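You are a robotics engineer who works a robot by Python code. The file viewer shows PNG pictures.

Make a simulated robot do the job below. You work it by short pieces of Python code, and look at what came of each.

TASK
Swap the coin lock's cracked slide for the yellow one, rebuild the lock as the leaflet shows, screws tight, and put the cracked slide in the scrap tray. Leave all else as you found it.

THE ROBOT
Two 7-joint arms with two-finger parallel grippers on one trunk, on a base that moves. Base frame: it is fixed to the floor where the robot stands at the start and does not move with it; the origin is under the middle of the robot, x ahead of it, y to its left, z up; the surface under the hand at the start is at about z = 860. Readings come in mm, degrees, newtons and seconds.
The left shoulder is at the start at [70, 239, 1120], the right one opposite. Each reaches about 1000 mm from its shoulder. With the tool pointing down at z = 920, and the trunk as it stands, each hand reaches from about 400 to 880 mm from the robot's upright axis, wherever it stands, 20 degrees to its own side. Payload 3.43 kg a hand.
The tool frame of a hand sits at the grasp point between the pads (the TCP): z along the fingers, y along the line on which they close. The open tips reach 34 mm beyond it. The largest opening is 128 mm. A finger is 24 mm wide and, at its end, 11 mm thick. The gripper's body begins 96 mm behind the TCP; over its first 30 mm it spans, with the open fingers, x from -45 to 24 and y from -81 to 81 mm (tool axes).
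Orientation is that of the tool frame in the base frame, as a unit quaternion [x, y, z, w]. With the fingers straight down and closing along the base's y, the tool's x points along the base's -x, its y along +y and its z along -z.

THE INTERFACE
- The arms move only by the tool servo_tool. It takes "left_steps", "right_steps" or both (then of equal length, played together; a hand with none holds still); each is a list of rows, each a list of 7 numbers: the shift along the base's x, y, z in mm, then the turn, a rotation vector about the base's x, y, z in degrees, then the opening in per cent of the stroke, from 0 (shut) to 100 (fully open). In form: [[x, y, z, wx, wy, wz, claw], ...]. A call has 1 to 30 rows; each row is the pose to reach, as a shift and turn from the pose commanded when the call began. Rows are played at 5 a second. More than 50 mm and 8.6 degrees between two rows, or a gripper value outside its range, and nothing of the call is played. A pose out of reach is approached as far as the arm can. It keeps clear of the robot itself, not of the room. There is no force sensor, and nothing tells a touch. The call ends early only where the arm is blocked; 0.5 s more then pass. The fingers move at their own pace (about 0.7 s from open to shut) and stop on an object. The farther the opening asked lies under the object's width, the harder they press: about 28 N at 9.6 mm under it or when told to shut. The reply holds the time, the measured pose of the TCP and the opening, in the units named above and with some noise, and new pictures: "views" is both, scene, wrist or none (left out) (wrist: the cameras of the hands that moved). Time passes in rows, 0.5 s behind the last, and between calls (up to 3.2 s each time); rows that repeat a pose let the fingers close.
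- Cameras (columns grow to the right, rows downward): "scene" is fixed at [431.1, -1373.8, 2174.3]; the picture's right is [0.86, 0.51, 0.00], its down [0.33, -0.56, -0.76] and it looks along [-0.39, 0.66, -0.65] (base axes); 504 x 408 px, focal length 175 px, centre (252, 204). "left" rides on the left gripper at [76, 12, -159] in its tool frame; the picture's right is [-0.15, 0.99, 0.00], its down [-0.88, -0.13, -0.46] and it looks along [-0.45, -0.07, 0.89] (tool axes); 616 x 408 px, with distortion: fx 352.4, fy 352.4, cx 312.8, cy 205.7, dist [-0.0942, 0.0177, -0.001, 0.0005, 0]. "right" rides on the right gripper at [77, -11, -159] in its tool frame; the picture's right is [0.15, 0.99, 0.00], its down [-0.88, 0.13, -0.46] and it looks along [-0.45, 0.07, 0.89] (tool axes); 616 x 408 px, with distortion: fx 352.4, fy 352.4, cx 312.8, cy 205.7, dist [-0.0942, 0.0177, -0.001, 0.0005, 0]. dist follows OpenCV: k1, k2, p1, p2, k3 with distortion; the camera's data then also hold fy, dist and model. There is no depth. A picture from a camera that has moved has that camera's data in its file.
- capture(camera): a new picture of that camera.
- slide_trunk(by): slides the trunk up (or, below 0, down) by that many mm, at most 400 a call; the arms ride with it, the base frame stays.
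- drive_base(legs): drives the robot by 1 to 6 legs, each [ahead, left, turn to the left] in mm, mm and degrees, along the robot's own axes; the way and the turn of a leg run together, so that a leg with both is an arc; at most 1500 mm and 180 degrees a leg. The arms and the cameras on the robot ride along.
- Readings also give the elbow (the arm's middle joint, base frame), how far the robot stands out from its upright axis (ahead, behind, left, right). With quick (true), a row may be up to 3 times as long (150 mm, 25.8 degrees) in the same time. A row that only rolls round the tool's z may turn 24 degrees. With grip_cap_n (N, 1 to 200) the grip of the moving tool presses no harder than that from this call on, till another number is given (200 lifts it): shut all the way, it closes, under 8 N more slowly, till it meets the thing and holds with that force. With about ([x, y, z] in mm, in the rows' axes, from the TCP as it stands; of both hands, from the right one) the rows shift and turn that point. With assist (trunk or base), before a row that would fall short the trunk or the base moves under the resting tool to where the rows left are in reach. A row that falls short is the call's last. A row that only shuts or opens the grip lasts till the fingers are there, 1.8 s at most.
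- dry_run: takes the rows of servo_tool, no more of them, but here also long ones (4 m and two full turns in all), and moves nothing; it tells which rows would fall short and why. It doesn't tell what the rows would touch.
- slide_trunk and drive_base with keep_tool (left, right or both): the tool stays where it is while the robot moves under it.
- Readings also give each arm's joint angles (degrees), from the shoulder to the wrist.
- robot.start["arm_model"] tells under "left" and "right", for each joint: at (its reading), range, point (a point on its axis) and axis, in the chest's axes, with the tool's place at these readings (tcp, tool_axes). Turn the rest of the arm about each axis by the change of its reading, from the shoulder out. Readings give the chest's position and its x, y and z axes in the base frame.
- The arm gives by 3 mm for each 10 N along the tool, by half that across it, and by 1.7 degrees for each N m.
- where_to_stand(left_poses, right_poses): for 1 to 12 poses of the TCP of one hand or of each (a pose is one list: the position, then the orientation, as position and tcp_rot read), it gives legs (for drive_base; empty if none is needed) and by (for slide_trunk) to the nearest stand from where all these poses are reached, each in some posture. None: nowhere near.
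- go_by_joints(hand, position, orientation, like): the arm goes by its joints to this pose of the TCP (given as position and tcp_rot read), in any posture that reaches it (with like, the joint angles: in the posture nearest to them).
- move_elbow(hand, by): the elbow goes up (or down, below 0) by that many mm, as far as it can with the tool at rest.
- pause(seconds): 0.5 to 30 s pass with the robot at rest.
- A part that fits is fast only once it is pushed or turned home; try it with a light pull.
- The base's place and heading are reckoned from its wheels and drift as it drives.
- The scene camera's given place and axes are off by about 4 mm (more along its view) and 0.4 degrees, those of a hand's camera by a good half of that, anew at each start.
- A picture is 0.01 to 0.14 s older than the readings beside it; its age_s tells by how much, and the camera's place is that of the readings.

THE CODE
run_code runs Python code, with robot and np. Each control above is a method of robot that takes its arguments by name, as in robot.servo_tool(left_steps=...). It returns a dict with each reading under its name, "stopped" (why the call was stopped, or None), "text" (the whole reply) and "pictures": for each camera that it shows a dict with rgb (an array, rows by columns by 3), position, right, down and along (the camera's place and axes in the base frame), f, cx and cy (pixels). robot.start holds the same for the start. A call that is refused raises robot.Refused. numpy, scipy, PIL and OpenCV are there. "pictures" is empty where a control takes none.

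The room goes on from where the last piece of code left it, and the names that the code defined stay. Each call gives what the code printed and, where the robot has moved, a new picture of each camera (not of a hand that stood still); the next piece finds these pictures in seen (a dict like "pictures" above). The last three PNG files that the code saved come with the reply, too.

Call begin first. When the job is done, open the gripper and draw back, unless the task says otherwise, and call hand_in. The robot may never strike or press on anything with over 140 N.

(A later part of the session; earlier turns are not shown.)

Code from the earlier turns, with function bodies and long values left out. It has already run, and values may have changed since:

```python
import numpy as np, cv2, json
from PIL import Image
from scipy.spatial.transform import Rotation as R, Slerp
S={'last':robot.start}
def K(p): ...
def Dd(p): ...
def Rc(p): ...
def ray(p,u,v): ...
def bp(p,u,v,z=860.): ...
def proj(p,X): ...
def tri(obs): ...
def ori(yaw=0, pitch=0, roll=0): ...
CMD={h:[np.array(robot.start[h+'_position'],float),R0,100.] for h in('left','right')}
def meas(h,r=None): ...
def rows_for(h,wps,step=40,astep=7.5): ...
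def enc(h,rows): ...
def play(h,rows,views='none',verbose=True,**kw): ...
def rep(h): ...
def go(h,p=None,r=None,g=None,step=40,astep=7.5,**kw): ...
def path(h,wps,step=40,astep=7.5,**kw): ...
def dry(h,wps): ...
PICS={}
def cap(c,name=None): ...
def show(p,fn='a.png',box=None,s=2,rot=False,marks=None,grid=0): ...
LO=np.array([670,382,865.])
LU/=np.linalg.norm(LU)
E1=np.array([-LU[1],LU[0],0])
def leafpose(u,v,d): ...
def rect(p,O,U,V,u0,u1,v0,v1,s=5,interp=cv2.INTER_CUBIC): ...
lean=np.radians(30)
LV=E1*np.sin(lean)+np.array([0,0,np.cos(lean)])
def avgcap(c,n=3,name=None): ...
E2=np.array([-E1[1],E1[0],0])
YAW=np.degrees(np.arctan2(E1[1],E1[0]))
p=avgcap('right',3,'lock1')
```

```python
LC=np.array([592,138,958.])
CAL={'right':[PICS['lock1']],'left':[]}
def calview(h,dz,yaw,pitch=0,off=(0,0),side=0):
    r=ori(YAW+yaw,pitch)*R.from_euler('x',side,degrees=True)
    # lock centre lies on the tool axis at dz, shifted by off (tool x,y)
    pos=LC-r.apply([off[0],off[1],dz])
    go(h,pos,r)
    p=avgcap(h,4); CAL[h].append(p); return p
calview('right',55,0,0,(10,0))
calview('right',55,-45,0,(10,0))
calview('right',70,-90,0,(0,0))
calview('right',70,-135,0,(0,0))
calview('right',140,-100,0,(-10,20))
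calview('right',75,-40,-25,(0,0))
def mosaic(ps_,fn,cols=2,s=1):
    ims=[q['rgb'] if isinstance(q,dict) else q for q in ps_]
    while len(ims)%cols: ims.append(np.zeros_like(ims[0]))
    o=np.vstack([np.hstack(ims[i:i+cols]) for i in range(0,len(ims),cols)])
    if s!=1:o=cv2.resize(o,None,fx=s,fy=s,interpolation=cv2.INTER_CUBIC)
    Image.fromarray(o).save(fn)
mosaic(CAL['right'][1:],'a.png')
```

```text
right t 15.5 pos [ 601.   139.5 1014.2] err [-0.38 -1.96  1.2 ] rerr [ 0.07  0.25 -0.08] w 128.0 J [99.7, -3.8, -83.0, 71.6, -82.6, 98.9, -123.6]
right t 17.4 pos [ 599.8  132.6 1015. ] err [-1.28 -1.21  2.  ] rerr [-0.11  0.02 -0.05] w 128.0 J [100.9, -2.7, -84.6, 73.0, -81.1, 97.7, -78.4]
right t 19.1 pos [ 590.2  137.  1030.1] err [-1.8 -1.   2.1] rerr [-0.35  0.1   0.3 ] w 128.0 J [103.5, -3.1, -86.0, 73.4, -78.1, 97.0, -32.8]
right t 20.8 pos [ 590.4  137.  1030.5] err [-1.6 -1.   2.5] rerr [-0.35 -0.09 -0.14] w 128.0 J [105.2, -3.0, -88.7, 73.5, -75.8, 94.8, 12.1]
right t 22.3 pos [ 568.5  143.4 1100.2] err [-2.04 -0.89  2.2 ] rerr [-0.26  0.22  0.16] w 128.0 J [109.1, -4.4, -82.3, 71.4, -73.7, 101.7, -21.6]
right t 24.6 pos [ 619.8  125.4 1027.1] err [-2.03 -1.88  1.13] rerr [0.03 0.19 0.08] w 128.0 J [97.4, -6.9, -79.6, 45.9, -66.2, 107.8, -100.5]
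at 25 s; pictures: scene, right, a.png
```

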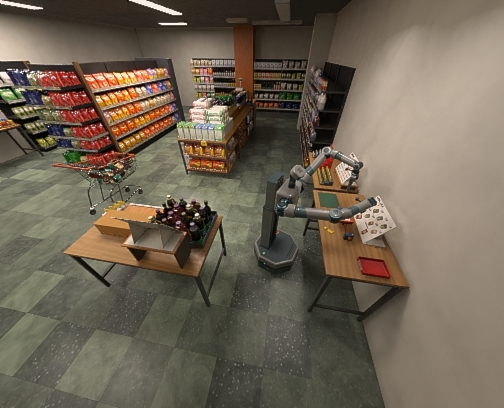

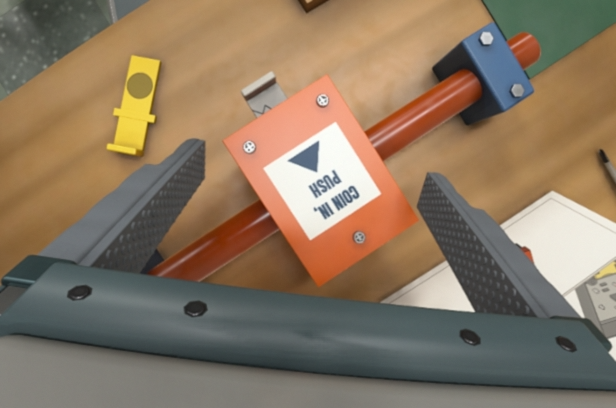

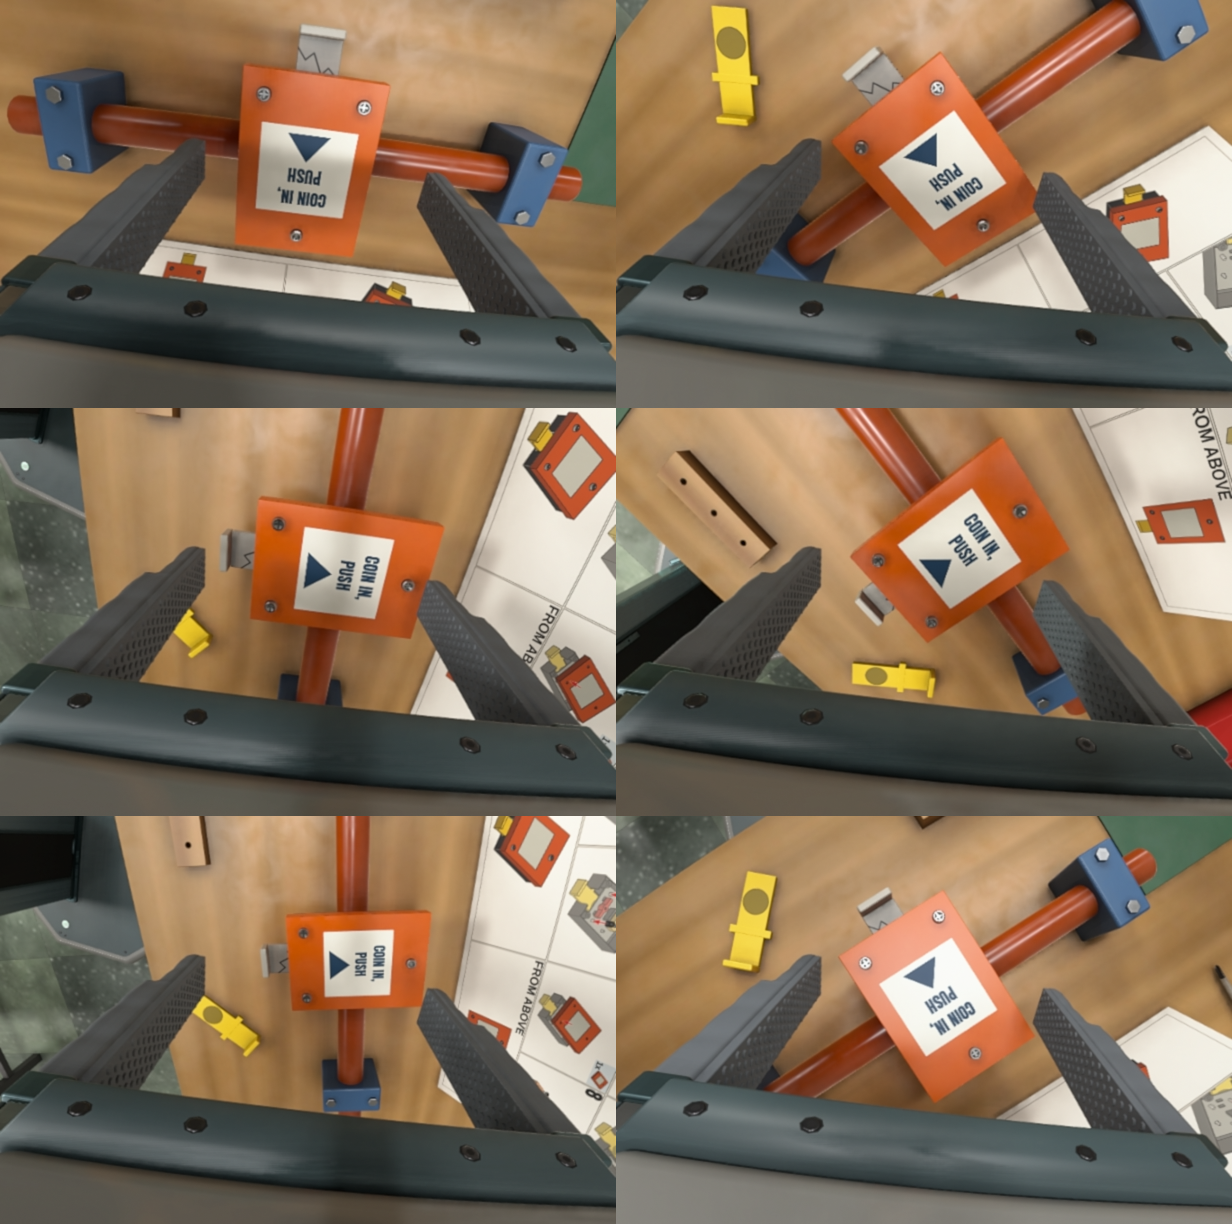

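```python
calview('right',75,0,25,(0,0))
calview('right',80,0,0,(0,0),side=25)
calview('right',80,0,0,(0,0),side=-25)
calview('right',90,35,0,(0,0))
from scipy.optimize import least_squares
from scipy.ndimage import map_coordinates
def label_corners(p,z=956.):
    s=6; O=np.array([LC[0],LC[1],z]); U=-E2; V=E1
    im=rect(p,O,U,V,-50,50,-50,50,s).astype(float)
    w=im[...,2]/ (im[...,0]+1)   # blue/red
    m=((w>0.7)&(im[...,0]>120)).astype(np.uint8)
    m=cv2.morphologyEx(m,cv2.MORPH_OPEN,np.ones((5,5)))
    n,lab,st,ce=cv2.connectedComponentsWithStats(m)
    k=[i for i in range(1,n) if st[i,4]>40000]; k=min(k,key=lambda i:np.linalg.norm(ce[i]-300))
    c=max(cv2.findContours((lab==k).astype(np.uint8),cv2.RETR_EXTERNAL,cv2.CHAIN_APPROX_NONE)[0],key=len)
    bx=cv2.boxPoints(cv2.minAreaRect(c)); cc=bx.mean(0)
    bx=bx[np.argsort(np.arctan2(*(bx-cc).T[::-1]))]
    B=im[...,2]; L=[]
    for i in range(4):
        a,b=bx[i],bx[(i+1)%4]; d=(b-a)/np.linalg.norm(b-a); nn=np.array([d[1],-d[0]]); pts=[]
        for t in np.linspace(.1,.9,30):
            q=a+(b-a)*t; ts=np.arange(-14,14.1,.5); pr_=map_coordinates(B,[q[1]+ts*nn[1],q[0]+ts*nn[0]],order=1)
            hi,lo=pr_[:6].mean(),pr_[-6:].mean()
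            pts.append(q+nn*(-14.25+.5*np.sum((pr_-lo)/(hi-lo))))
        vx,vy,x0,y0=cv2.fitLine(np.array(pts,np.float32),cv2.DIST_HUBER,0,.01,.01)[:,0]; L.append(np.cross([x0,y0,1],[x0+vx*100,y0+vy*100,1]))
    out=[]
    for i in range(4):
        q=np.cross(L[i-1],L[i]); q=q[:2]/q[2]; X=O+U*(-50+q[0]/s)+V*(50-q[1]/s); out.append(X)
    return np.array(out),proj(p,out)
for p in CAL['right']:
    X,uv=label_corners(p); p['lab']=uv; print(X.mean(0),np.linalg.norm(X-np.roll(X,1,0),axis=1))
```

```text
right t 27.0 pos [ 562.1  125.2 1027.2] err [-0.16 -1.84  1.23] rerr [-0.17  0.09  0.15] w 128.0 J [104.1, 5.5, -85.6, 103.8, -99.5, 87.2, -101.2]
right t 29.3 pos [ 578.6  167.5 1032.4] err [-1.71 -2.22  1.9 ] rerr [-0.22 -0.02  0.06] w 128.0 J [111.3, -19.9, -99.7, 60.0, -78.4, 106.7, -124.7]
right t 31.3 pos [ 602.9  106.9 1033.6] err [-0.79  0.62  3.1 ] rerr [-0.11 -0.21 -0.22] w 128.0 J [97.8, 11.1, -81.5, 80.9, -68.7, 81.3, -128.9]
right t 33.1 pos [ 591.3  137.2 1048.7] err [-0.7 -0.8  0.7] rerr [-0.    0.26  0.05] w 128.0 J [105.8, -3.2, -86.3, 72.0, -75.8, 97.2, -158.5]
[610.68 138.66 956.  ] [61.21 61.23 61.61 61.15]
[611.55 139.37 956.  ] [61.55 61.32 61.26 61.32]
[613.12 136.66 956.  ] [61.2  61.44 60.74 61.4 ]
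[612.88 138.01 956.  ] [60.88 60.79 60.28 61.06]
[612.74 135.41 956.  ] [61.58 61.24 61.3  61.48]
[612.64 136.05 956.  ] [61.51 61.26 61.17 61.18]
[612.63 138.39 956.  ] [60.98 60.99 60.44 60.95]
[612.29 139.18 956.  ] [60.98 61.15 60.46 61.22]
[611.24 139.23 956.  ] [61.47 61.11 61.22 61.18]
[611.35 141.97 956.  ] [60.83 61.14 60.56 61.29]
[611.77 138.59 956.  ] [61.32 61.07 61.   60.95]
at 33 s; pictures: scene, right
```

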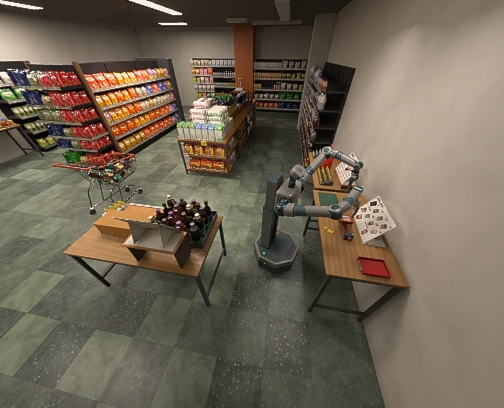

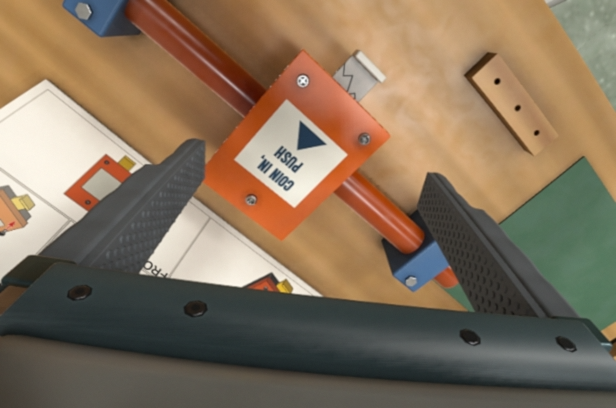

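```python
LC=np.array([612,138,958.])
for p in CAL['right']:
    X,uv=label_corners(p); p['lab']=uv
def corr(p,x):
    q=dict(p); M=Rc(p); q['position']=p['position']+M@x[:3]; M2=M@R.from_rotvec(np.radians(x[3:6])).as_matrix()
    q['right'],q['down'],q['along']=M2.T; return q
def labmodel(y):
    c=y[:3]; r=R.from_euler('zyx',y[3:6],degrees=True); a=y[6]/2
    return c+r.apply([[a,a,0],[a,-a,0],[-a,-a,0],[-a,a,0]])
def res(x,views):
    X=labmodel(x[6:]); out=[]
    for p in views: out.append((proj(corr(p,x),X)-p['lab']).ravel())
    out.append(x[:3]/3*.3); out.append(x[3:6]/.3*.3)
    return np.concatenate(out)
x0=np.r_[np.zeros(6),612,138,956,YAW,0,0,61]
so=least_squares(res,x0,args=(CAL['right'],)); print(so.x); print(so.fun[:-6].reshape(-1,8)); 
print(np.sqrt(np.diag(np.linalg.inv(so.jac.T@so.jac)))*so.fun.std())
# noise of readings
qs=[cap('right') for i in range(10)]
print(np.std([q['tcp'][0] for q in qs],0),np.std([q['position'] for q in qs],0),np.std([q['along'] for q in qs],0)*57.3)
for q in qs[:4]:
    print(q['tcp'][1].inv().apply(q['position']-q['tcp'][0]), label_corners(q)[1][0])
```

```text
[ -1.41   1.88 -23.5   -0.23  -0.21   0.68 613.17 136.84 957.35  20.13  -0.19  -0.14  66.54]
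[[-0.11  0.85 -0.09  1.05 -0.24  1.03 -0.13  1.06]
 [-0.79 -0.49 -0.03 -0.1  -0.2   0.76 -1.19  0.56]
 [ 1.11 -0.8   1.71 -1.19  2.29 -0.77  1.8  -0.23]
 [-0.4   1.15 -0.47  1.23 -0.42  0.97 -0.27  1.29]
 [-0.22  0.04 -0.13 -0.23 -0.08 -0.57  0.34 -0.25]
 [ 0.63 -0.67  0.64  0.39 -0.51  0.47 -0.53 -0.69]
 [ 0.41 -0.64  0.04 -0.8   0.09 -1.1   0.43 -1.  ]
 [ 0.32 -0.18  0.03  0.4   0.15  0.31  0.4  -0.11]
 [-0.78 -0.34 -0.79 -0.23 -0.87 -0.03 -0.97  0.17]
 [-1.45  0.09 -2.15  0.2  -2.37 -0.64 -1.69 -0.89]
 [ 1.51  0.26  1.19  0.16  1.74 -0.44  1.98  0.07]]
[1.28 1.4  4.93 0.27 0.3  0.59 0.44 0.3  0.43 0.62 0.48 0.48 1.23]
Traceback (most recent call last):
  File "code12", line 21, in <module>
    print(np.std([q['tcp'][0] for q in qs],0),np.std([q['position'] for q in qs],0),np.std([q['along'] for q in qs],0)*57.3)
                  ~^^^^^^^
KeyError: 'tcp'
at 33 s; pictures: none, as the robot has not moved
```

```python
r=robot.capture(camera='right'); print(r.keys()); print(r['text'])
for q in qs[:6]:
    print(q['position'],q['along']*100,q['right']*100,label_corners(q)[1][0],q['age_s'])
for i in range(5):
    r=robot.pause(seconds=0.5); print(r['right_position'],r['right_tcp_rot'],r['right_joint angles'],r['chest position'],r['robot x, y, heading']); q=cap('right'); print('   ',q['position'],q['along']*100,label_corners(q)[1][0])
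```

```text
dict_keys(['stopped', 'text', 'taken', 'pictures'])
taken
[ 558.1   67.6 1208.4] [ 20.05  40.82 -89.06] [-89.52  44.57   0.27] [293.87 207.57] 0.039
[ 558.1   67.6 1208.4] [ 20.05  40.82 -89.06] [-89.52  44.57   0.27] [293.86 207.58] 0.039
[ 558.1   67.6 1208.4] [ 20.05  40.82 -89.06] [-89.52  44.57   0.27] [293.85 207.58] 0.039
[ 558.1   67.6 1208.4] [ 20.05  40.82 -89.06] [-89.52  44.57   0.27] [293.84 207.58] 0.039
[ 558.1   67.6 1208.4] [ 20.05  40.82 -89.06] [-89.52  44.57   0.27] [293.83 207.58] 0.039
[ 558.1   67.6 1208.4] [ 20.05  40.82 -89.06] [-89.52  44.57   0.27] [293.85 207.55] 0.039
[590.7, 136.9, 1048.4] [-0.464, 0.886, -0.001, -0.003] [105.9, -3.3, -86.4, 72.0, -75.8, 97.4, -158.6] [4.0, 1.9, 1119.4] [-3.8, 0.9, -0.1]
    [ 556.6   69.1 1209.3] [ 20.01  40.52 -89.2 ] [293.27 208.13]
[590.7, 136.9, 1048.4] [-0.464, 0.886, -0.001, -0.003] [105.9, -3.3, -86.4, 72.0, -75.8, 97.3, -158.5] [4.0, 1.8, 1119.4] [-3.8, 0.9, -0.1]
    [ 556.5   69.1 1209.3] [ 20.    40.55 -89.19] [293.32 208.16]
[590.7, 136.8, 1048.4] [-0.464, 0.886, -0.001, -0.003] [105.9, -3.3, -86.4, 72.0, -75.8, 97.3, -158.5] [4.0, 1.8, 1119.4] [-3.8, 0.9, -0.1]
    [ 556.6   69.  1209.3] [ 20.    40.55 -89.19] [293.3  208.14]
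[590.7, 136.8, 1048.4] [-0.464, 0.886, -0.001, -0.003] [105.9, -3.3, -86.4, 72.0, -75.8, 97.3, -158.5] [4.0, 1.8, 1119.4] [-3.8, 0.9, -0.1]
    [ 556.6   69.  1209.3] [ 20.    40.55 -89.19] [293.31 208.18]
[590.7, 136.8, 1048.4] [-0.464, 0.886, -0.001, -0.003] [105.9, -3.3, -86.4, 72.0, -75.8, 97.3, -158.5] [4.0, 1.8, 1119.4] [-3.8, 0.9, -0.1]
    [ 556.6   69.  1209.3] [ 20.    40.55 -89.19] [293.3  208.16]
at 36 s; pictures: scene
```

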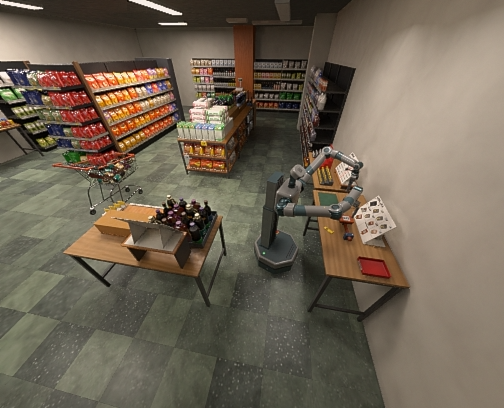

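```python
def pause(t=0.5):
    S['last']=robot.pause(seconds=t); return S['last']
def shot(c,name=None,n=3,wait=0.7):
    if wait: pause(wait)
    p=avgcap(c,n,name)
    if c!='scene': p['tcp']=meas(c); p['J']=S['last'][c+'_joint angles']
    return p
def calview(h,dz,yaw,pitch=0,off=(0,0),side=0):
    r=ori(YAW+yaw,pitch)*R.from_euler('x',side,degrees=True)
    pos=LC-r.apply([off[0],off[1],dz])
    go(h,pos,r,verbose=False)
    p=shot(h,wait=1.0); X,p['lab']=label_corners(p); CAL[h].append(p); print(p['tcp'][0]-pos,X.mean(0),np.linalg.norm(X-np.roll(X,1,0),axis=1).mean()); return p
CAL['right']=[]
for a in [(60,30,0,(10,0)),(60,0,0,(10,0)),(170,0,0,(10,0)),(110,0,0,(30,70)),(110,0,0,(30,-70)),(80,0,25,(10,0)),(80,0,-20,(10,0)),(80,0,0,(10,0),25),(80,0,0,(10,0),-25),(60,-45,0,(10,0)),(60,-90,0,(10,0)),(160,-90,0,(-10,0)),(60,-135,0,(10,0)),(60,-180,0,(10,0))]:
    calview('right',*a)
so=least_squares(res,x0,args=(CAL['right'],)); print(so.x); print(so.fun[:-6].reshape(-1,8)); 
print(np.sqrt(np.diag(np.linalg.inv(so.jac.T@so.jac)))*so.fun.std())
```

```text
[-1.3  -2.39  1.4 ] [611.78 139.4  956.  ] 61.321754443145494
[ 0.02 -2.76  1.4 ] [611.66 140.8  956.  ] 60.97199438430468
[-0.98 -1.36  2.2 ] [610.61 139.03 956.  ] 60.874078222208006
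[ 0.05 -1.89  1.6 ] [611.68 138.16 956.  ] 60.912517294985605
[0.65 0.64 1.9 ] [612.05 139.64 956.  ] 61.08636412731131
[-0.98 -0.94  0.87] [613.51 140.37 956.  ] 61.36953398445721
[-6.19 -1.91  2.04] [610.23 139.9  956.  ] 61.05880160678299
[-8.19 -3.58  1.8 ] [611.38 139.19 956.  ] 60.97523361762069
[-7.87 -2.83  2.1 ] [611.59 139.74 956.  ] 61.51984861536583
[-6.98 -2.41  1.5 ] [613.12 138.97 956.  ] 61.35312610475302
[-6.26 -2.62  1.5 ] [612.81 137.35 956.  ] 61.315957075055735
[-6.84 -4.68  1.8 ] [611.91 136.32 956.  ] 60.84305053819688
[-6.91 -4.12  1.1 ] [612.44 134.96 956.  ] 61.64181840750319
[-6.82 -4.44  2.2 ] [610.41 136.85 956.  ] 61.16784235748383
[ -2.88  -1.9   -4.38  -0.43   0.29   0.4  611.16 137.93 957.77  20.65   0.08   0.31  61.71]
[[ 1.56 -0.5   1.84 -0.12  1.81 -0.16  1.68 -0.25]
 [-1.21 -0.49 -1.42 -0.42 -1.68 -0.77 -1.12 -0.89]
 [-0.62  1.01 -0.78  0.85 -1.14  0.53 -0.47  0.53]
 [ 0.43  0.32  0.32  0.52  0.35  0.11  0.64  0.23]
 [ 0.42  0.34 -0.03  0.35 -0.34 -0.01  0.35 -0.14]
 [ 0.04 -0.8  -0.04 -0.75  0.03 -1.    0.33 -0.78]
 [-0.97  0.98 -1.07  1.09 -1.47  0.91 -1.27  0.71]
 [-0.54  0.44 -0.62  0.17 -0.68  0.3  -0.45  0.63]
 [ 0.89  0.2   1.24  0.62  1.19  0.99  0.77  0.83]
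 [-0.58  0.02 -0.36 -0.52 -0.24 -0.21 -0.16  0.21]
 [ 0.1   0.64 -0.08 -0.09  0.25  0.22  0.45  0.57]
 [ 1.21 -1.14  0.94 -0.73  0.39 -0.78  0.58 -1.25]
 [-1.27 -0.92 -1.57 -1.36 -1.24 -1.73 -0.8  -1.15]
 [ 1.24  0.84  1.24  0.85  0.91  0.4   0.99  0.73]]
[0.63 0.65 0.9  0.15 0.15 0.15 0.1  0.1  0.38 0.2  0.39 0.39 0.23]
at 72 s; pictures: scene, right
```

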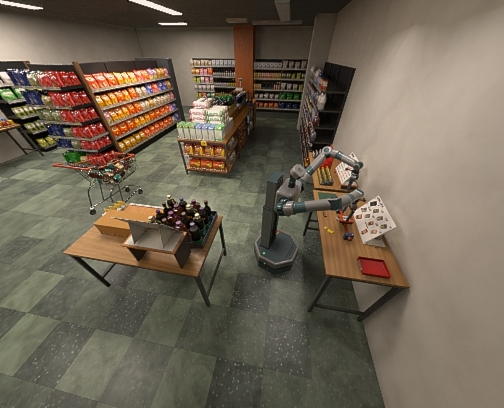

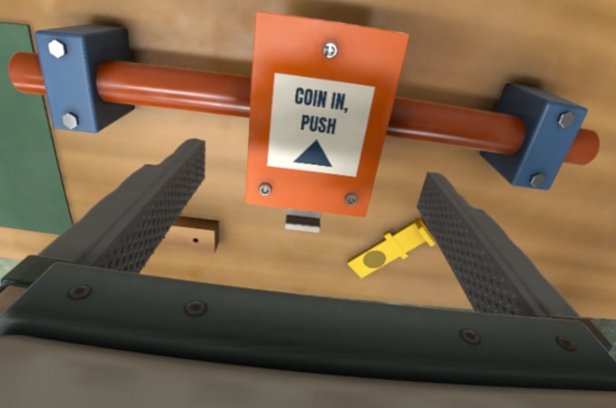

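```python
XC={'right':so.x[:6].copy()}
def sync(h):
    p,q,w=meas(h); CMD[h][0]=p; CMD[h][1]=q
_play=play
def play(h,rows,views='none',verbose=True,**kw):
    r=_play(h,rows,views,verbose,**kw)
    ex=[l for l in r['text'].split('\n') if not l.startswith(('time_s','left_','right_','trunk travel','robot x','stands out','chest '))]
    if ex: print('   TEXT:',ex)
    return r
sync('right')
go('right',(560,-150,1120),ori(YAW,0))
print(S['last']['text'])
dry('left',[((612,138,1040),ori(YAW,0),100)])
```

```text
right t 77.9 pos [ 562.1 -150.  1118.9] err [ 2.1  0.  -1.1] rerr [-0.09 -0.13 -0.19] w 128.0 J [113.8, 33.1, -86.4, 99.7, -67.5, 102.3, -130.5]
   TEXT: ["right joints allow a turn about the tool's z of: [330.0, -40.0]"]
time_s: 77.9
left_position: [537.2, 445.5, 1126.5]
left_tcp_rot: [0.001, 1.0, 0.0, -0.001]
left_width: 127.6
left_joint angles: [-22.7, 131.5, 27.0, 96.6, 127.3, -84.1, 22.7]
left_elbow: [211.1, 552.6, 1378.0]
right_position: [562.1, -150.0, 1118.9]
right_tcp_rot: [-0.174, 0.985, -0.001, 0.001]
right_width: 128.0
right_joint angles: [113.8, 33.1, -86.4, 99.7, -67.5, 102.3, -130.5]
right_elbow: [412.2, -445.5, 1272.9]
right joints allow a turn about the tool's z of: [330.0, -40.0]
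trunk travel left (down, up): [-600.0, 340.0]
robot x, y, heading: [-3.8, 0.9, -0.1]
stands out: [610.0, 299.0, 638.0, 516.0]
chest position: [4.1, 1.1, 1118.6]
chest axes: [[1.0, 0.0, -0.0038], [0.0, 1.0, -0.0009], [0.0038, 0.0009, 1.0]]
left hand would fall short: row 3 (row 3: joint 1, 2 at its end (1 is at the shoulder); short by 33.0 mm and 2.0 degrees; another posture of the arm reaches the last pose; with assist the robot looks for a place from which the rows are in reach)
at 78 s; pictures: scene, right
```

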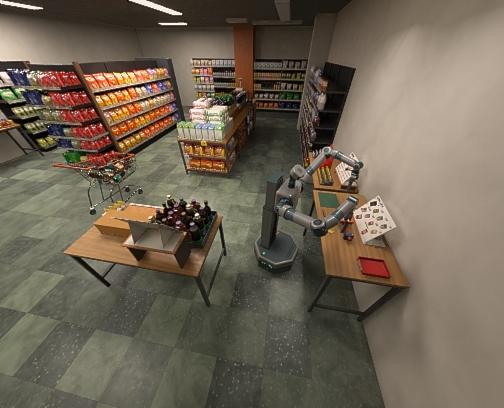

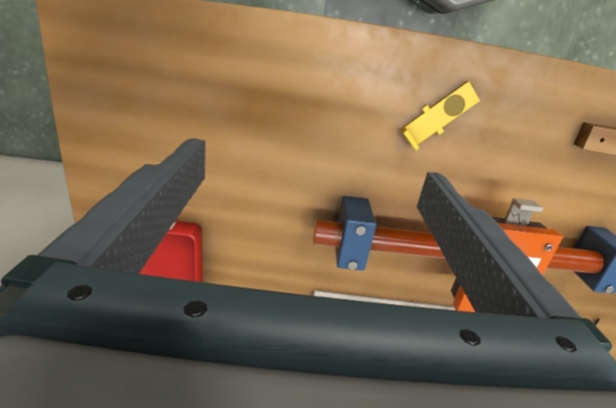

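```python
AM=robot.start['arm_model']
def fk(h,q,full=False):
    m=AM[h]; Rr=np.eye(3); t=np.zeros(3); pts=[]
    for i in range(7):
        a=np.array(m['axis'][i]);a/=np.linalg.norm(a); pt=np.array(m['point'][i])
        pts.append(Rr@pt+t)
        Ri=R.from_rotvec(a*np.radians(q[i]-m['at'][i])).as_matrix()
        t=Rr@(pt-Ri@pt)+t; Rr=Rr@Ri
    C=np.array(S['last']['chest axes']).T; c=np.array(S['last']['chest position'])
    pos=C@(Rr@np.array(m['tcp'])+t)+c; rot=R.from_matrix(C@Rr@np.array(m['tool_axes']).T)
    if full: return pos,rot,[C@x+c for x in pts]
    return pos,rot
def ik(h,pos,rot,q0,w=0.02):
    rg=np.array(AM[h]['range'])
    def f(q):
        p,r=fk(h,q); return np.r_[p-pos,np.degrees((r*rot.inv()).as_rotvec())*5,w*(q-q0)]
    s=least_squares(f,np.clip(q0,rg[:,0]+1,rg[:,1]-1),bounds=(rg[:,0],rg[:,1])); return s.x,np.linalg.norm(s.fun[:6])
print(fk('right',S['last']['right_joint angles'])[0])
for q0 in ([102,31,68,109,69,112,95],[102,31,68,109,69,-112,95],[102,31,68,109,-110,-112,-85],[102,31,68,109,-110,112,-85],[102,31,-68,109,69,112,95]):
  for pos in [(480,330,1220),(612,138,1000)]:
    q,e=ik('left',np.array(pos,float),ori(YAW),np.array(q0,float)); print(q0,pos,q,round(e,2),fk('left',q,True)[2][3])
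```

```text
[ 556.43 -150.37 1122.04]
[102, 31, 68, 109, 69, 112, 95] (480, 330, 1220) [121.18 -23.    78.73  93.68  57.39 115.   120.73] 59.96 [ 414.76  101.69 1334.91]
[102, 31, 68, 109, 69, 112, 95] (612, 138, 1000) [130.76 -23.   147.    83.15  48.08  74.73 168.89] 84.62 [ 391.79   88.58 1360.12]
[102, 31, 68, 109, 69, -112, 95] (480, 330, 1220) [ 129.03   52.91  -89.43  101.66  121.61 -115.     76.29] 0.03 [ 290.69  561.62 1298.19]
[102, 31, 68, 109, 69, -112, 95] (612, 138, 1000) [  84.39   26.94  -62.79   96.15   87.34 -115.     87.64] 0.01 [ 464.55  407.83 1095.13]
[102, 31, 68, 109, -110, -112, -85] (480, 330, 1220) [ 121.19  -23.     78.73   93.7  -122.63 -115.    -59.29] 60.02 [ 414.73  101.69 1334.95]
[102, 31, 68, 109, -110, -112, -85] (612, 138, 1000) [ 130.77  -23.    147.     83.18 -131.93  -74.72  -11.13] 84.64 [ 391.75   88.58 1360.17]
[102, 31, 68, 109, -110, 112, -85] (480, 330, 1220) [ 129.02   52.9   -89.4   101.67  -58.38  115.   -103.68] 0.03 [ 290.73  561.58 1298.19]
[102, 31, 68, 109, -110, 112, -85] (612, 138, 1000) [ 84.39  26.93 -62.78  96.17 -92.65 115.   -92.33] 0.01 [ 464.57  407.79 1095.14]
[102, 31, -68, 109, 69, 112, 95] (480, 330, 1220) [121.17 -23.    78.72  93.68  57.39 115.   120.73] 59.96 [ 414.77  101.69 1334.89]
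[102, 31, -68, 109, 69, 112, 95] (612, 138, 1000) [130.76 -23.   147.    83.15  48.08  74.73 168.89] 84.62 [ 391.79   88.58 1360.11]
at 78 s; pictures: none, as the robot has not moved
```

```python
for q0 in ([105,20,-95,90,105,-100,90],[105,20,-95,90,-75,100,-90]):
  for pos,yw in [((480,330,1220),0),((612,138,1000),0),((612,138,1000),90),((612,138,1000),-90),((450,450,900),0),((730,480,900),0),((500,-10,900),0)]:
    q,e=ik('left',np.array(pos,float),ori(YAW+yw),np.array(q0,float)); print(pos,yw,q,round(e,2),fk('left',q,True)[2][3])
```

```text
(480, 330, 1220) 0 [ 129.04   52.9   -89.44  101.65  121.61 -115.     76.28] 0.0 [ 290.67  561.6  1298.23]
(612, 138, 1000) 0 [103.7   30.72 -92.26  96.15 102.22 -93.46  85.8 ] 0.0 [ 444.23  430.4  1208.81]
(612, 138, 1000) 90 [ 115.56   28.68 -110.23   96.17  111.62  -80.93  172.  ] 0.02 [ 427.12  418.31 1277.21]
(612, 138, 1000) -90 [100.23  30.69 -87.06  96.16  99.69 -97.11  -3.47] 0.01 [ 448.54  430.24 1188.91]
(450, 450, 900) 0 [100.55  79.24 -99.05 122.11  92.36 -90.07  62.94] 0.01 [ 180.61  654.42 1134.28]
(730, 480, 900) 0 [ 95.54  45.06 -98.94  57.78  95.98 -87.85  32.54] 0.01 [ 394.34  520.04 1145.24]
(500, -10, 900) 0 [ 96.13  16.09 -94.6  110.07  94.56 -85.27 113.78] 0.01 [ 488.43  327.11 1161.2 ]
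(480, 330, 1220) 0 [ 129.03   52.9   -89.42  101.67  -58.37  115.   -103.69] 0.0 [ 290.71  561.57 1298.23]
(612, 138, 1000) 0 [103.71  30.71 -92.25  96.16 -77.77  93.46 -94.18] 0.0 [ 444.24  430.36 1208.84]
(612, 138, 1000) 90 [ 109.54   30.14 -101.01   96.19  -73.36   87.34   -5.74] 0.01 [ 436.32  426.99 1242.29]
(612, 138, 1000) -90 [  87.36   28.15  -67.54  101.51  -89.98  111.62 -172.  ] 36.51 [ 462.03  415.13 1113.26]
(450, 450, 900) 0 [ 100.55   79.24  -99.05  122.13  -87.63   90.07 -117.03] 0.01 [ 180.66  654.41 1134.3 ]
(730, 480, 900) 0 [  95.54   45.05  -98.93   57.79  -84.02   87.85 -147.45] 0.01 [ 394.39  519.99 1145.25]
(500, -10, 900) 0 [ 96.13  16.09 -94.6  110.09 -85.44  85.27 -66.19] 0.01 [ 488.44  327.06 1161.23]
at 78 s; pictures: none, as the robot has not moved
```

```python
sync('left')
go('left',(520,430,1180))
q,e=ik('left',np.array([520,400,1180.]),ori(YAW),np.array([120,45,-100,95,110,-100,70.])); print(q,e)
r=robot.go_by_joints(hand='left',position=[520,400,1180],orientation=list(ori(YAW).as_quat()),like=list(q)); S['last']=r; print(r['text'])
pause(1); sync('left'); sync('right')
```

```text
left t 79.7 pos [ 516.3  428.  1182.5] err [-3.7 -2.   2.5] rerr [-0.   -0.11  0.  ] w 127.6 J [-18.0, 133.5, 28.6, 95.5, 131.1, -89.6, 23.4]
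   TEXT: ["left joints allow a turn about the tool's z of: [210.0, -160.0]"]
[ 128.49   57.61  -97.44   96.35  114.14 -112.36   62.44] 0.0014169618290401033
time_s: 87.5
left_position: [519.8, 400.0, 1180.0]
left_tcp_rot: [-0.175, 0.985, 0.001, 0.0]
left_width: 127.6
left_joint angles: [129.8, 57.9, -98.6, 97.4, 114.7, -111.8, 62.9]
left_elbow: [267.5, 583.9, 1279.6]
right_position: [562.0, -150.3, 1118.8]
right_tcp_rot: [-0.175, 0.985, -0.002, 0.003]
right_width: 128.0
right_joint angles: [113.9, 33.2, -86.8, 99.8, -67.5, 102.0, -130.5]
right_elbow: [413.6, -450.2, 1275.1]
trunk travel left (down, up): [-600.0, 340.0]
robot x, y, heading: [-3.8, 0.9, -0.1]
stands out: [610.0, 299.0, 663.0, 516.0]
chest position: [3.9, 1.7, 1120.2]
chest axes: [[1.0, 0.0, -0.0039], [0.0, 1.0, -0.0008], [0.0039, 0.0008, 1.0]]
at 89 s; pictures: scene, left
```

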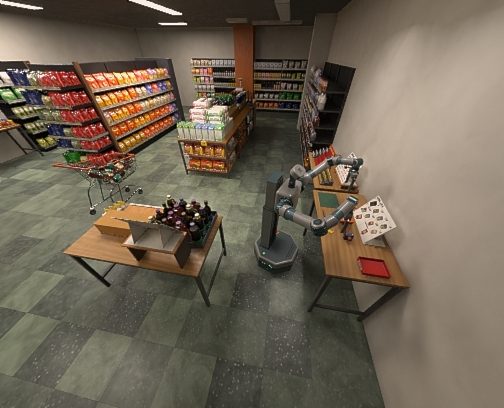

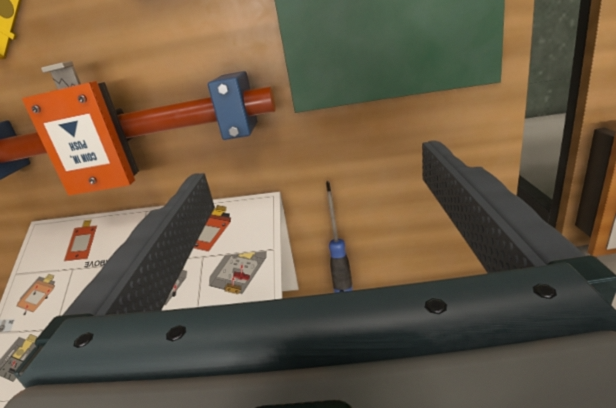

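```python
def play(h,rows,views='none',verbose=True,**kw):
    r=_play(h,rows,views,verbose,**kw)
    ex=[l for l in r['text'].split('\n') if not l.startswith(('time_s','left_','right_','trunk travel','robot x','stands out','chest ','left joints allow','right joints allow'))]
    if ex: print('   TEXT:',ex)
    p,q,w=meas(h)
    if np.linalg.norm(p-CMD[h][0])>5: print('   !! off by',p-CMD[h][0])
    return r
PICS['drv0']=shot('left')
go('right',(560,-230,1120),ori(YAW,0),verbose=False)
go('left',(590,150,1130),ori(YAW,0))
CAL['left']=[]
for a in [(60,40,0,(10,0)),(60,0,0,(10,0)),(170,0,0,(10,0)),(110,0,0,(30,70)),(110,0,0,(30,-70)),(80,0,25,(10,0)),(80,0,-15,(10,0)),(80,0,0,(10,0),20),(80,0,0,(10,0),-20),(60,-45,0,(10,0)),(60,-90,0,(10,0)),(160,-90,0,(-10,0)),(60,-135,0,(10,0)),(60,-180,0,(10,0))]:
    calview('left',*a)
sl=least_squares(res,x0,args=(CAL['left'],)); print(sl.x); print(sl.fun[:-6].reshape(-1,8)); 
print(np.sqrt(np.diag(np.linalg.inv(sl.jac.T@sl.jac)))*sl.fun.std())
```

```text
left t 92.9 pos [ 588.4  148.9 1131.7] err [-1.6 -1.1  1.7] rerr [ 0.    0.   -0.08] w 127.6 J [123.8, 30.2, -102.1, 93.0, 118.9, -94.1, 80.9]
[ 0.43 -0.78 -0.3 ] [611.77 139.6  956.  ] 59.998160832584624
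[-0.78 -0.36 -0.1 ] [613.99 139.01 956.  ] 60.311455447082444
[1.22 0.94 0.6 ] [613.26 138.77 956.  ] 60.16413155903664
[-0.35  0.51 -1.4 ] [613.19 138.65 956.  ] 60.29060140602692
[2.75 1.64 0.2 ] [613.77 139.25 956.  ] 60.239509581753644
[ 1.42 -1.54  0.67] [616.42 137.91 956.  ] 60.59759030932465
[ 0.31 -2.5   0.51] [613.06 139.13 956.  ] 59.727868258686634
[ 0.48  0.77 -0.58] [613.78 136.42 956.  ] 60.48360456265183
[ 2.26 -0.28 -0.48] [612.86 140.44 956.  ] 60.12770951441907
[-0.08 -0.01  0.4 ] [613.19 136.48 956.  ] 60.397799451789695
[ 0.34 -1.82 -0.6 ] [613.07 136.53 956.  ] 60.084843915059615
[ 0.26 -0.28 -0.8 ] [612.19 135.31 956.  ] 60.342644812334186
[ 0.09 -0.22 -0.4 ] [610.63 135.25 956.  ] 60.12973635819118
[ 0.38 -1.64  1.3 ] [609.02 138.2  956.  ] 60.18765524280506
[  0.15   0.1   -5.56  -0.    -0.14   0.19 611.43 137.9  960.26  20.57  -0.02   0.01  60.37]
[[-0.57  1.05 -0.73  1.06 -0.87  0.84 -0.77  0.97]
 [-0.56 -0.73 -0.15 -0.75 -0.41 -0.75 -0.46 -0.84]
 [-0.16  0.35 -0.06  0.38 -0.13  0.24 -0.03  0.31]
 [-0.62  0.25 -0.29  0.21 -0.39  0.16 -0.42  0.36]
 [-0.62  0.02 -0.38  0.   -0.28 -0.02 -0.39 -0.05]
 [ 1.99  0.13  2.21 -0.03  2.55 -0.24  2.34 -0.08]
 [-0.8  -0.92 -1.19 -0.78 -1.32 -1.36 -0.75 -1.57]
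 [ 0.85  0.59  1.12  0.75  1.1   1.05  0.62  0.99]
 [-0.22  0.27 -0.42  0.41 -0.72  0.14 -0.59  0.14]
 [ 0.48 -0.06  0.84 -0.22  1.16 -0.05  0.81  0.05]
 [-1.56  0.88 -1.61  0.88 -1.48  0.71 -1.55  0.56]
 [ 0.21 -0.53  0.19 -0.41  0.28 -0.59  0.35 -0.46]
 [-0.77 -0.75 -0.67 -0.73 -0.58 -0.5  -0.84 -0.71]
 [ 1.8  -0.24  1.64 -0.17  1.55 -0.12  1.54 -0.11]]
[0.64 0.66 0.95 0.15 0.15 0.16 0.1  0.1  0.43 0.2  0.44 0.44 0.24]
at 129 s; pictures: scene, right, left
```

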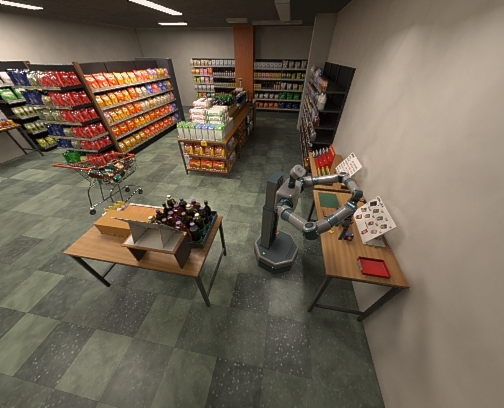

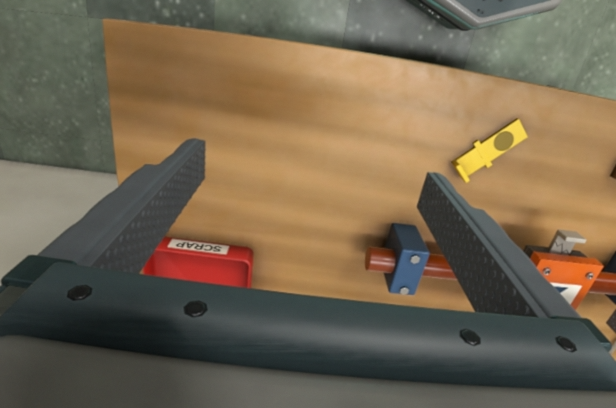

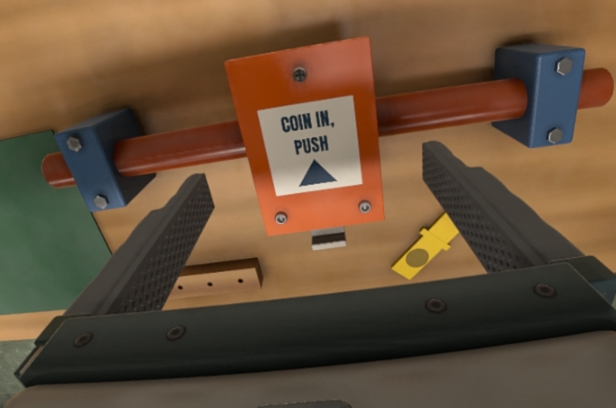

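```python
def res2(x,sig=1.0):
    X=labmodel(x[12:19]); out=[]
    for h,xx,df in(('right',x[:6],x[19]),('left',x[6:12],x[20])):
        for p in CAL[h]:
            q=corr(p,xx); q['f']=q['fy']=352.4*(1+df/100)
            e=proj(q,X)-p['lab']; m=e.mean(0)
            out.append(m/1.0); out.append((e-m).ravel()/0.25)
        out.append(xx[:3]/2.5); out.append(xx[3:6]/.25); out.append([df/FS])
    return np.concatenate(out)
for FS in (0.001,1.0):
    sj=least_squares(res2,np.r_[np.zeros(12),611,138,958,20.6,0,0,60.5,0,0]); print(sj.x,sj.cost); print(np.sqrt(np.diag(np.linalg.inv(sj.jac.T@sj.jac))))
    if FS<.1: sj0=sj
ims=[]
for h,xx in(('right',sj0.x[:6]),('left',sj0.x[6:12])):
    p=CAL[h][1]; tp,tr,w=p['tcp']
    T=np.array([[sx*12,sy*w/2,34] for sx in(1,-1) for sy in(1,-1)]); W=tp+tr.apply(T)
    a=proj(p,W); b=proj(corr(p,xx),W); print(a,b)
    for k in(1,0):
        c=a[k]; s=10; x0_,y0_=int(c[0]-25),int(c[1]-15)
        o=cv2.resize(p['rgb'][y0_:y0_+60,x0_:x0_+50],None,fx=s,fy=s,interpolation=cv2.INTER_CUBIC)
        for u,v in a: cv2.drawMarker(o,(int((u-x0_+.5)*s),int((v-y0_+.5)*s)),(255,0,0),0,15,1)
        for u,v in b: cv2.drawMarker(o,(int((u-x0_+.5)*s),int((v-y0_+.5)*s)),(0,255,0),0,15,1)
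        ims.append(o)
mosaic(ims,'a.png',2)
```

```text
[ -1.18  -0.54   0.16   0.04  -0.01   0.17  -0.13  -1.08  -4.38  -0.05  -0.05   0.05 611.21 138.02 958.28  20.73   0.12   0.02  60.49  -0.    -0.  ] 62.54548919730247
[0.48 0.55 0.81 0.11 0.11 0.13 0.51 0.58 0.83 0.12 0.12 0.13 0.13 0.13 0.52 0.13 0.1  0.1  0.18 0.   0.  ]
[ -1.18  -0.52   0.1    0.03  -0.01   0.16  -0.14  -1.14  -4.    -0.08  -0.04   0.05 611.21 138.02 958.31  20.73   0.12   0.01  60.57  -0.11  -0.3 ] 62.36054523634825
[0.48 0.57 1.08 0.12 0.11 0.13 0.51 0.59 1.14 0.12 0.12 0.13 0.13 0.13 0.52 0.13 0.1  0.1  0.23 0.48 0.5 ]
[[418.45 169.52]
 [198.74 138.91]
 [407.73 205.48]
 [198.54 177.73]] [[420.47 170.34]
 [200.57 140.34]
 [409.76 206.3 ]
 [200.39 179.17]]
[[419.37 135.45]
 [201.94 166.37]
 [420.02 174.29]
 [212.83 202.22]] [[417.61 138.37]
 [204.67 168.76]
 [418.36 176.29]
 [215.29 203.79]]
at 129 s; pictures: a.png
```

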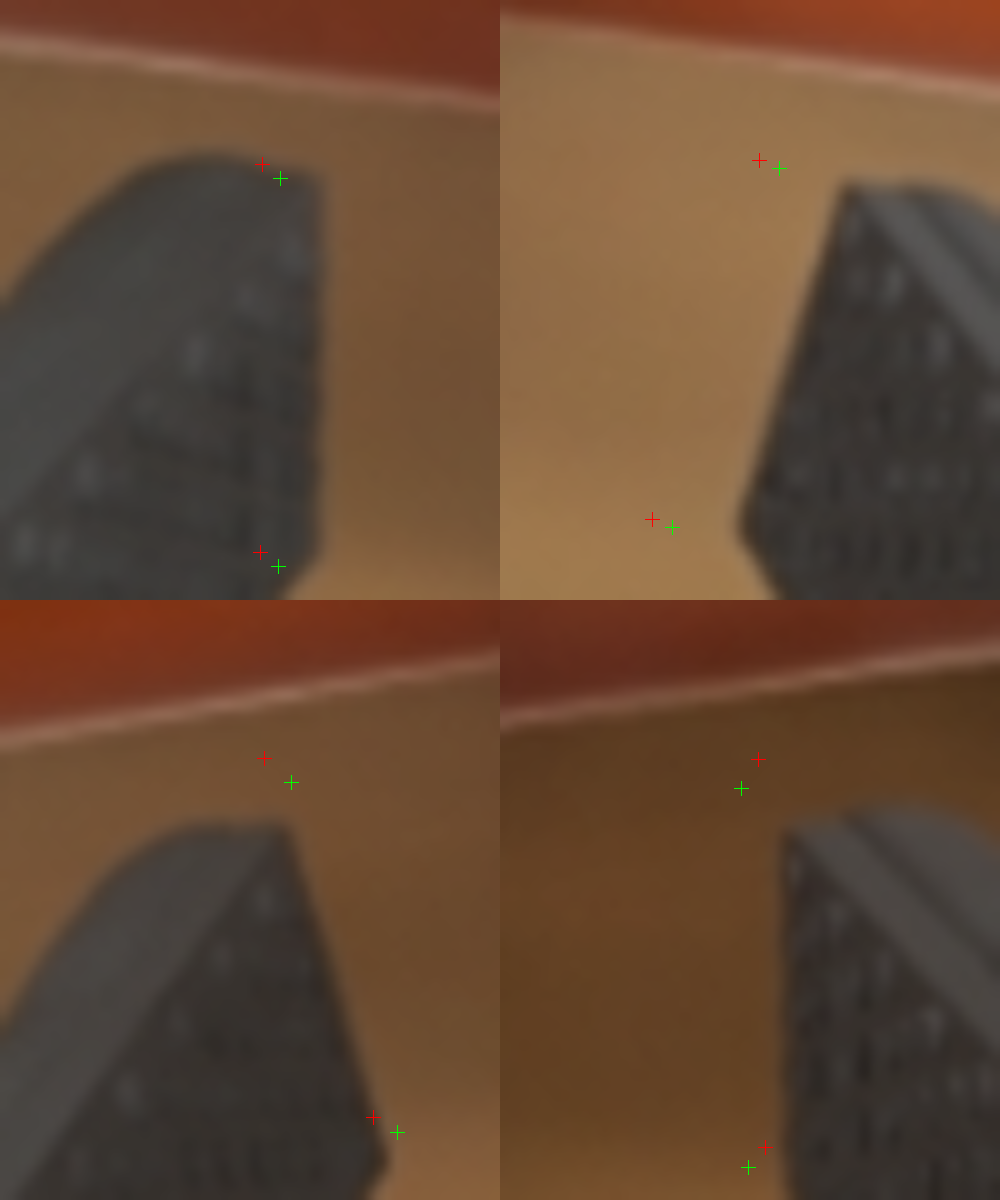

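```python
sync('left')
path('left',[((600,170,1100),ori(YAW-90),None),((560,380,1100),ori(YAW),None)],verbose=False)
FG={'left':[],'right':[]}
for h in('right','left'):
    for g in (100,60,30,10,0):
        go(h,g=g,verbose=False); p=shot(h,wait=1.0); FG[h].append(p); print(h,g,p['tcp'][2])
ims=[]
for h in ('right','left'):
    for p in FG[h][1:]:
        tp,tr,w=p['tcp']
        T=np.array([[sx*12,sy*w/2,34] for sx in(1,-1) for sy in(1,-1)]); W=tp+tr.apply(T)
        a=proj(p,W); s=3; x0_,y0_=213,130
        o=cv2.resize(p['rgb'][y0_:y0_+110,x0_:x0_+200],None,fx=s,fy=s,interpolation=cv2.INTER_CUBIC)
        for u,v in a: cv2.drawMarker(o,(int((u-x0_+.5)*s),int((v-y0_+.5)*s)),(255,0,0),0,15,1)
        ims.append(o)
mosaic([ims[i] for i in(0,4,1,5,2,6,3,7)],'a.png',2)
```

```text
right 100 128.0
right 60 76.8
right 30 38.8
right 10 12.5
right 0 0.1
left 100 127.6
left 60 76.7
left 30 38.8
left 10 12.8
left 0 0.1
at 152 s; pictures: scene, right, left, a.png
```

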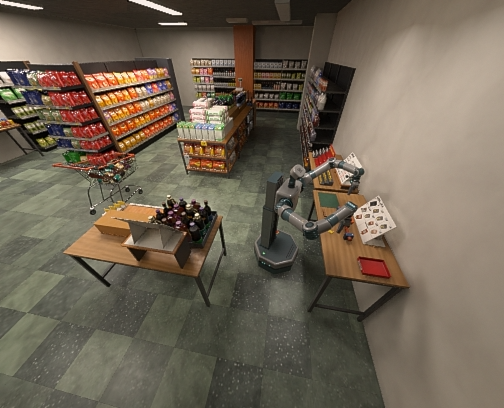

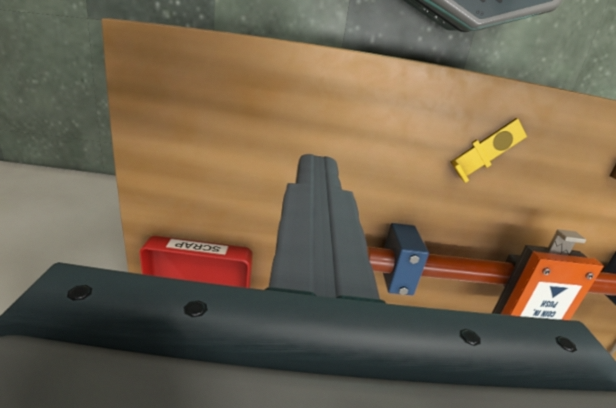

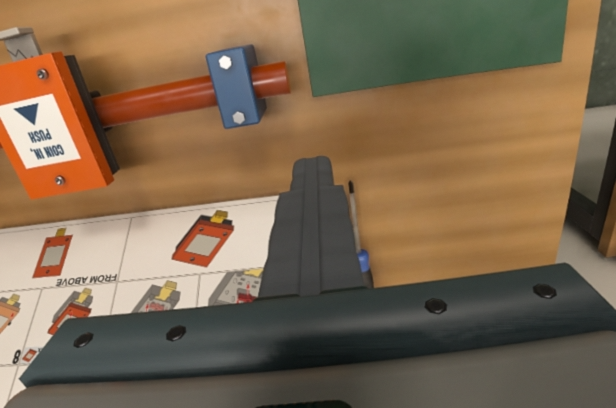

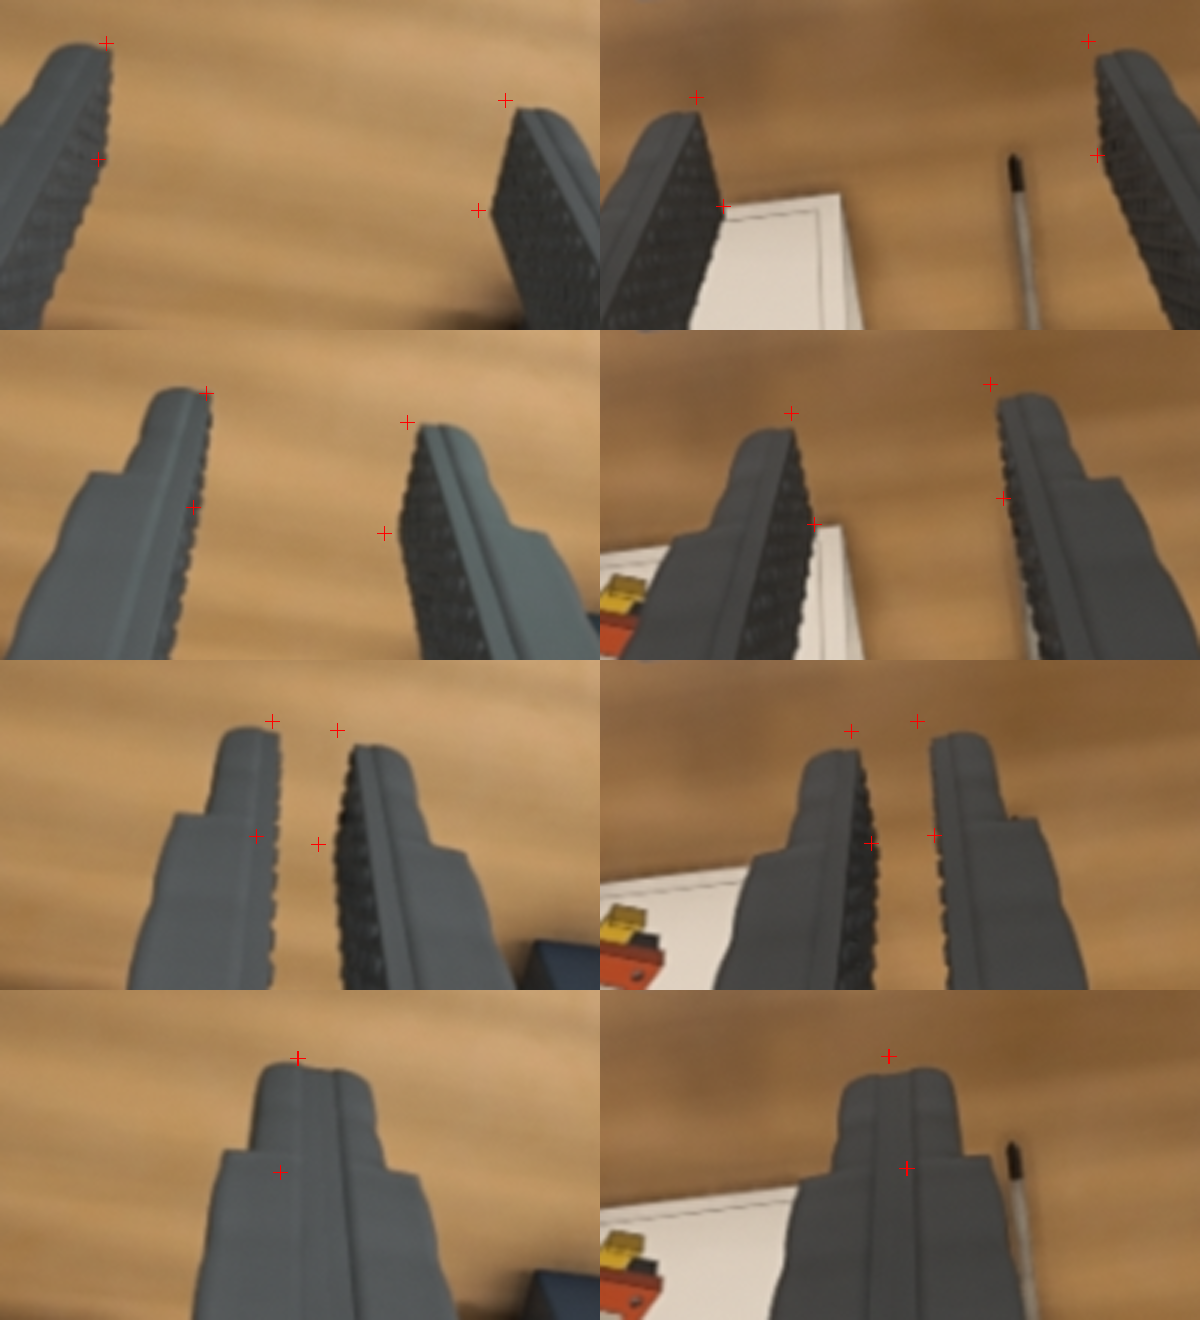

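```python
for h in('right','left'):
    for p in FG[h]+CAL[h][:6]:
        tp,tr,w=p['tcp']; print(h,tr.inv().apply(p['position']-tp),np.degrees((tr.inv()*R.from_matrix(Rc(p))).as_rotvec()),tp,p['position'])
```

```text
right [  76.97  -11.01 -156.85] [-22.2  -19.37  80.02] [ 559.4 -230.6 1121.5] [ 490.6 -268.3 1278. ]
right [  75.27  -10.91 -158.09] [-22.2  -19.13  79.96] [ 559.9 -230.5 1121.1] [ 492.6 -267.2 1278.9]
right [  77.12  -11.14 -159.1 ] [-22.28 -19.14  79.89] [ 561.3 -230.2 1120.3] [ 492.6 -267.4 1279.3]
right [  74.78  -10.26 -157.95] [-22.35 -19.21  79.94] [ 559.8 -228.7 1118.9] [ 493.3 -264.2 1276.9]
right [  75.05   -8.99 -157.86] [-22.29 -19.16  79.95] [ 561.  -229.6 1119.3] [ 493.8 -264.  1277.2]
right [  76.22  -11.66 -160.  ] [-22.36 -19.31  79.93] [ 617.1  143.3 1019.4] [ 577.4   77.2 1179.4]
right [  76.96   -8.59 -158.32] [-22.43 -19.26  80.  ] [ 621.4  138.7 1019.4] [ 552.7  104.7 1178.1]
right [  76.96  -11.47 -159.11] [-22.36 -19.28  79.91] [ 620.4  140.1 1130.2] [ 552.7  103.4 1289.7]
right [  76.18  -11.97 -158.21] [-22.38 -19.28  79.94] [ 664.4   80.8 1069.6] [ 597.6   43.9 1228.2]
right [  76.31  -10.01 -158.82] [-22.43 -19.34  79.93] [ 616.6  214.7 1069.9] [ 549.   179.6 1229.1]
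right [  75.47  -10.58 -158.34] [-22.24 -19.24  80.05] [ 587.8  128.5 1035.6] [ 464.7   72.7 1147.9]
left [  75.72   11.6  -158.32] [-20.19 -23.27  96.4 ] [ 560.5  382.3 1097.4] [ 486.3  365.8 1256. ]
left [  76.3    11.89 -160.91] [-20.   -23.31  96.44] [ 560.8  381.6 1097.8] [ 486.  365. 1259.]
left [  76.08   11.91 -161.01] [-19.94 -23.27  96.45] [ 560.3  381.2 1097.7] [ 485.7  364.7 1259. ]
left [  75.07   12.64 -159.76] [-20.01 -23.23  96.47] [ 560.6  381.2 1097.6] [ 487.   365.8 1257.8]
left [  76.13   12.31 -161.43] [-20.02 -23.4   96.46] [ 560.7  381.9 1097.6] [ 485.4  365.  1259. ]
left [  75.52   12.79 -159.8 ] [-19.83 -23.21  96.45] [ 617.4  145.9 1017.7] [ 568.6   85.8 1177.1]
left [  74.88   12.3  -160.4 ] [-19.95 -23.3   96.39] [ 620.6  141.1 1017.9] [ 546.1  126.7 1178.3]
left [  76.12   11.27 -157.5 ] [-20.02 -23.16  96.33] [ 622.6  142.4 1128.6] [ 547.3  126.6 1286.1]
left [  75.59   10.11 -160.69] [-20.11 -23.05  96.32] [ 664.    83.2 1066.6] [ 589.6   66.5 1227.3]
left [  75.01   12.24 -160.7 ] [-19.95 -23.11  96.34] [ 618.7  215.7 1068.2] [ 544.1  201.2 1228.9]
left [  74.75   11.15 -160.7 ] [-19.99 -23.16  96.33] [ 590.2  127.9 1035.4] [ 459.1   92.4 1149.8]
at 152 s; pictures: none, as the robot has not moved
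```

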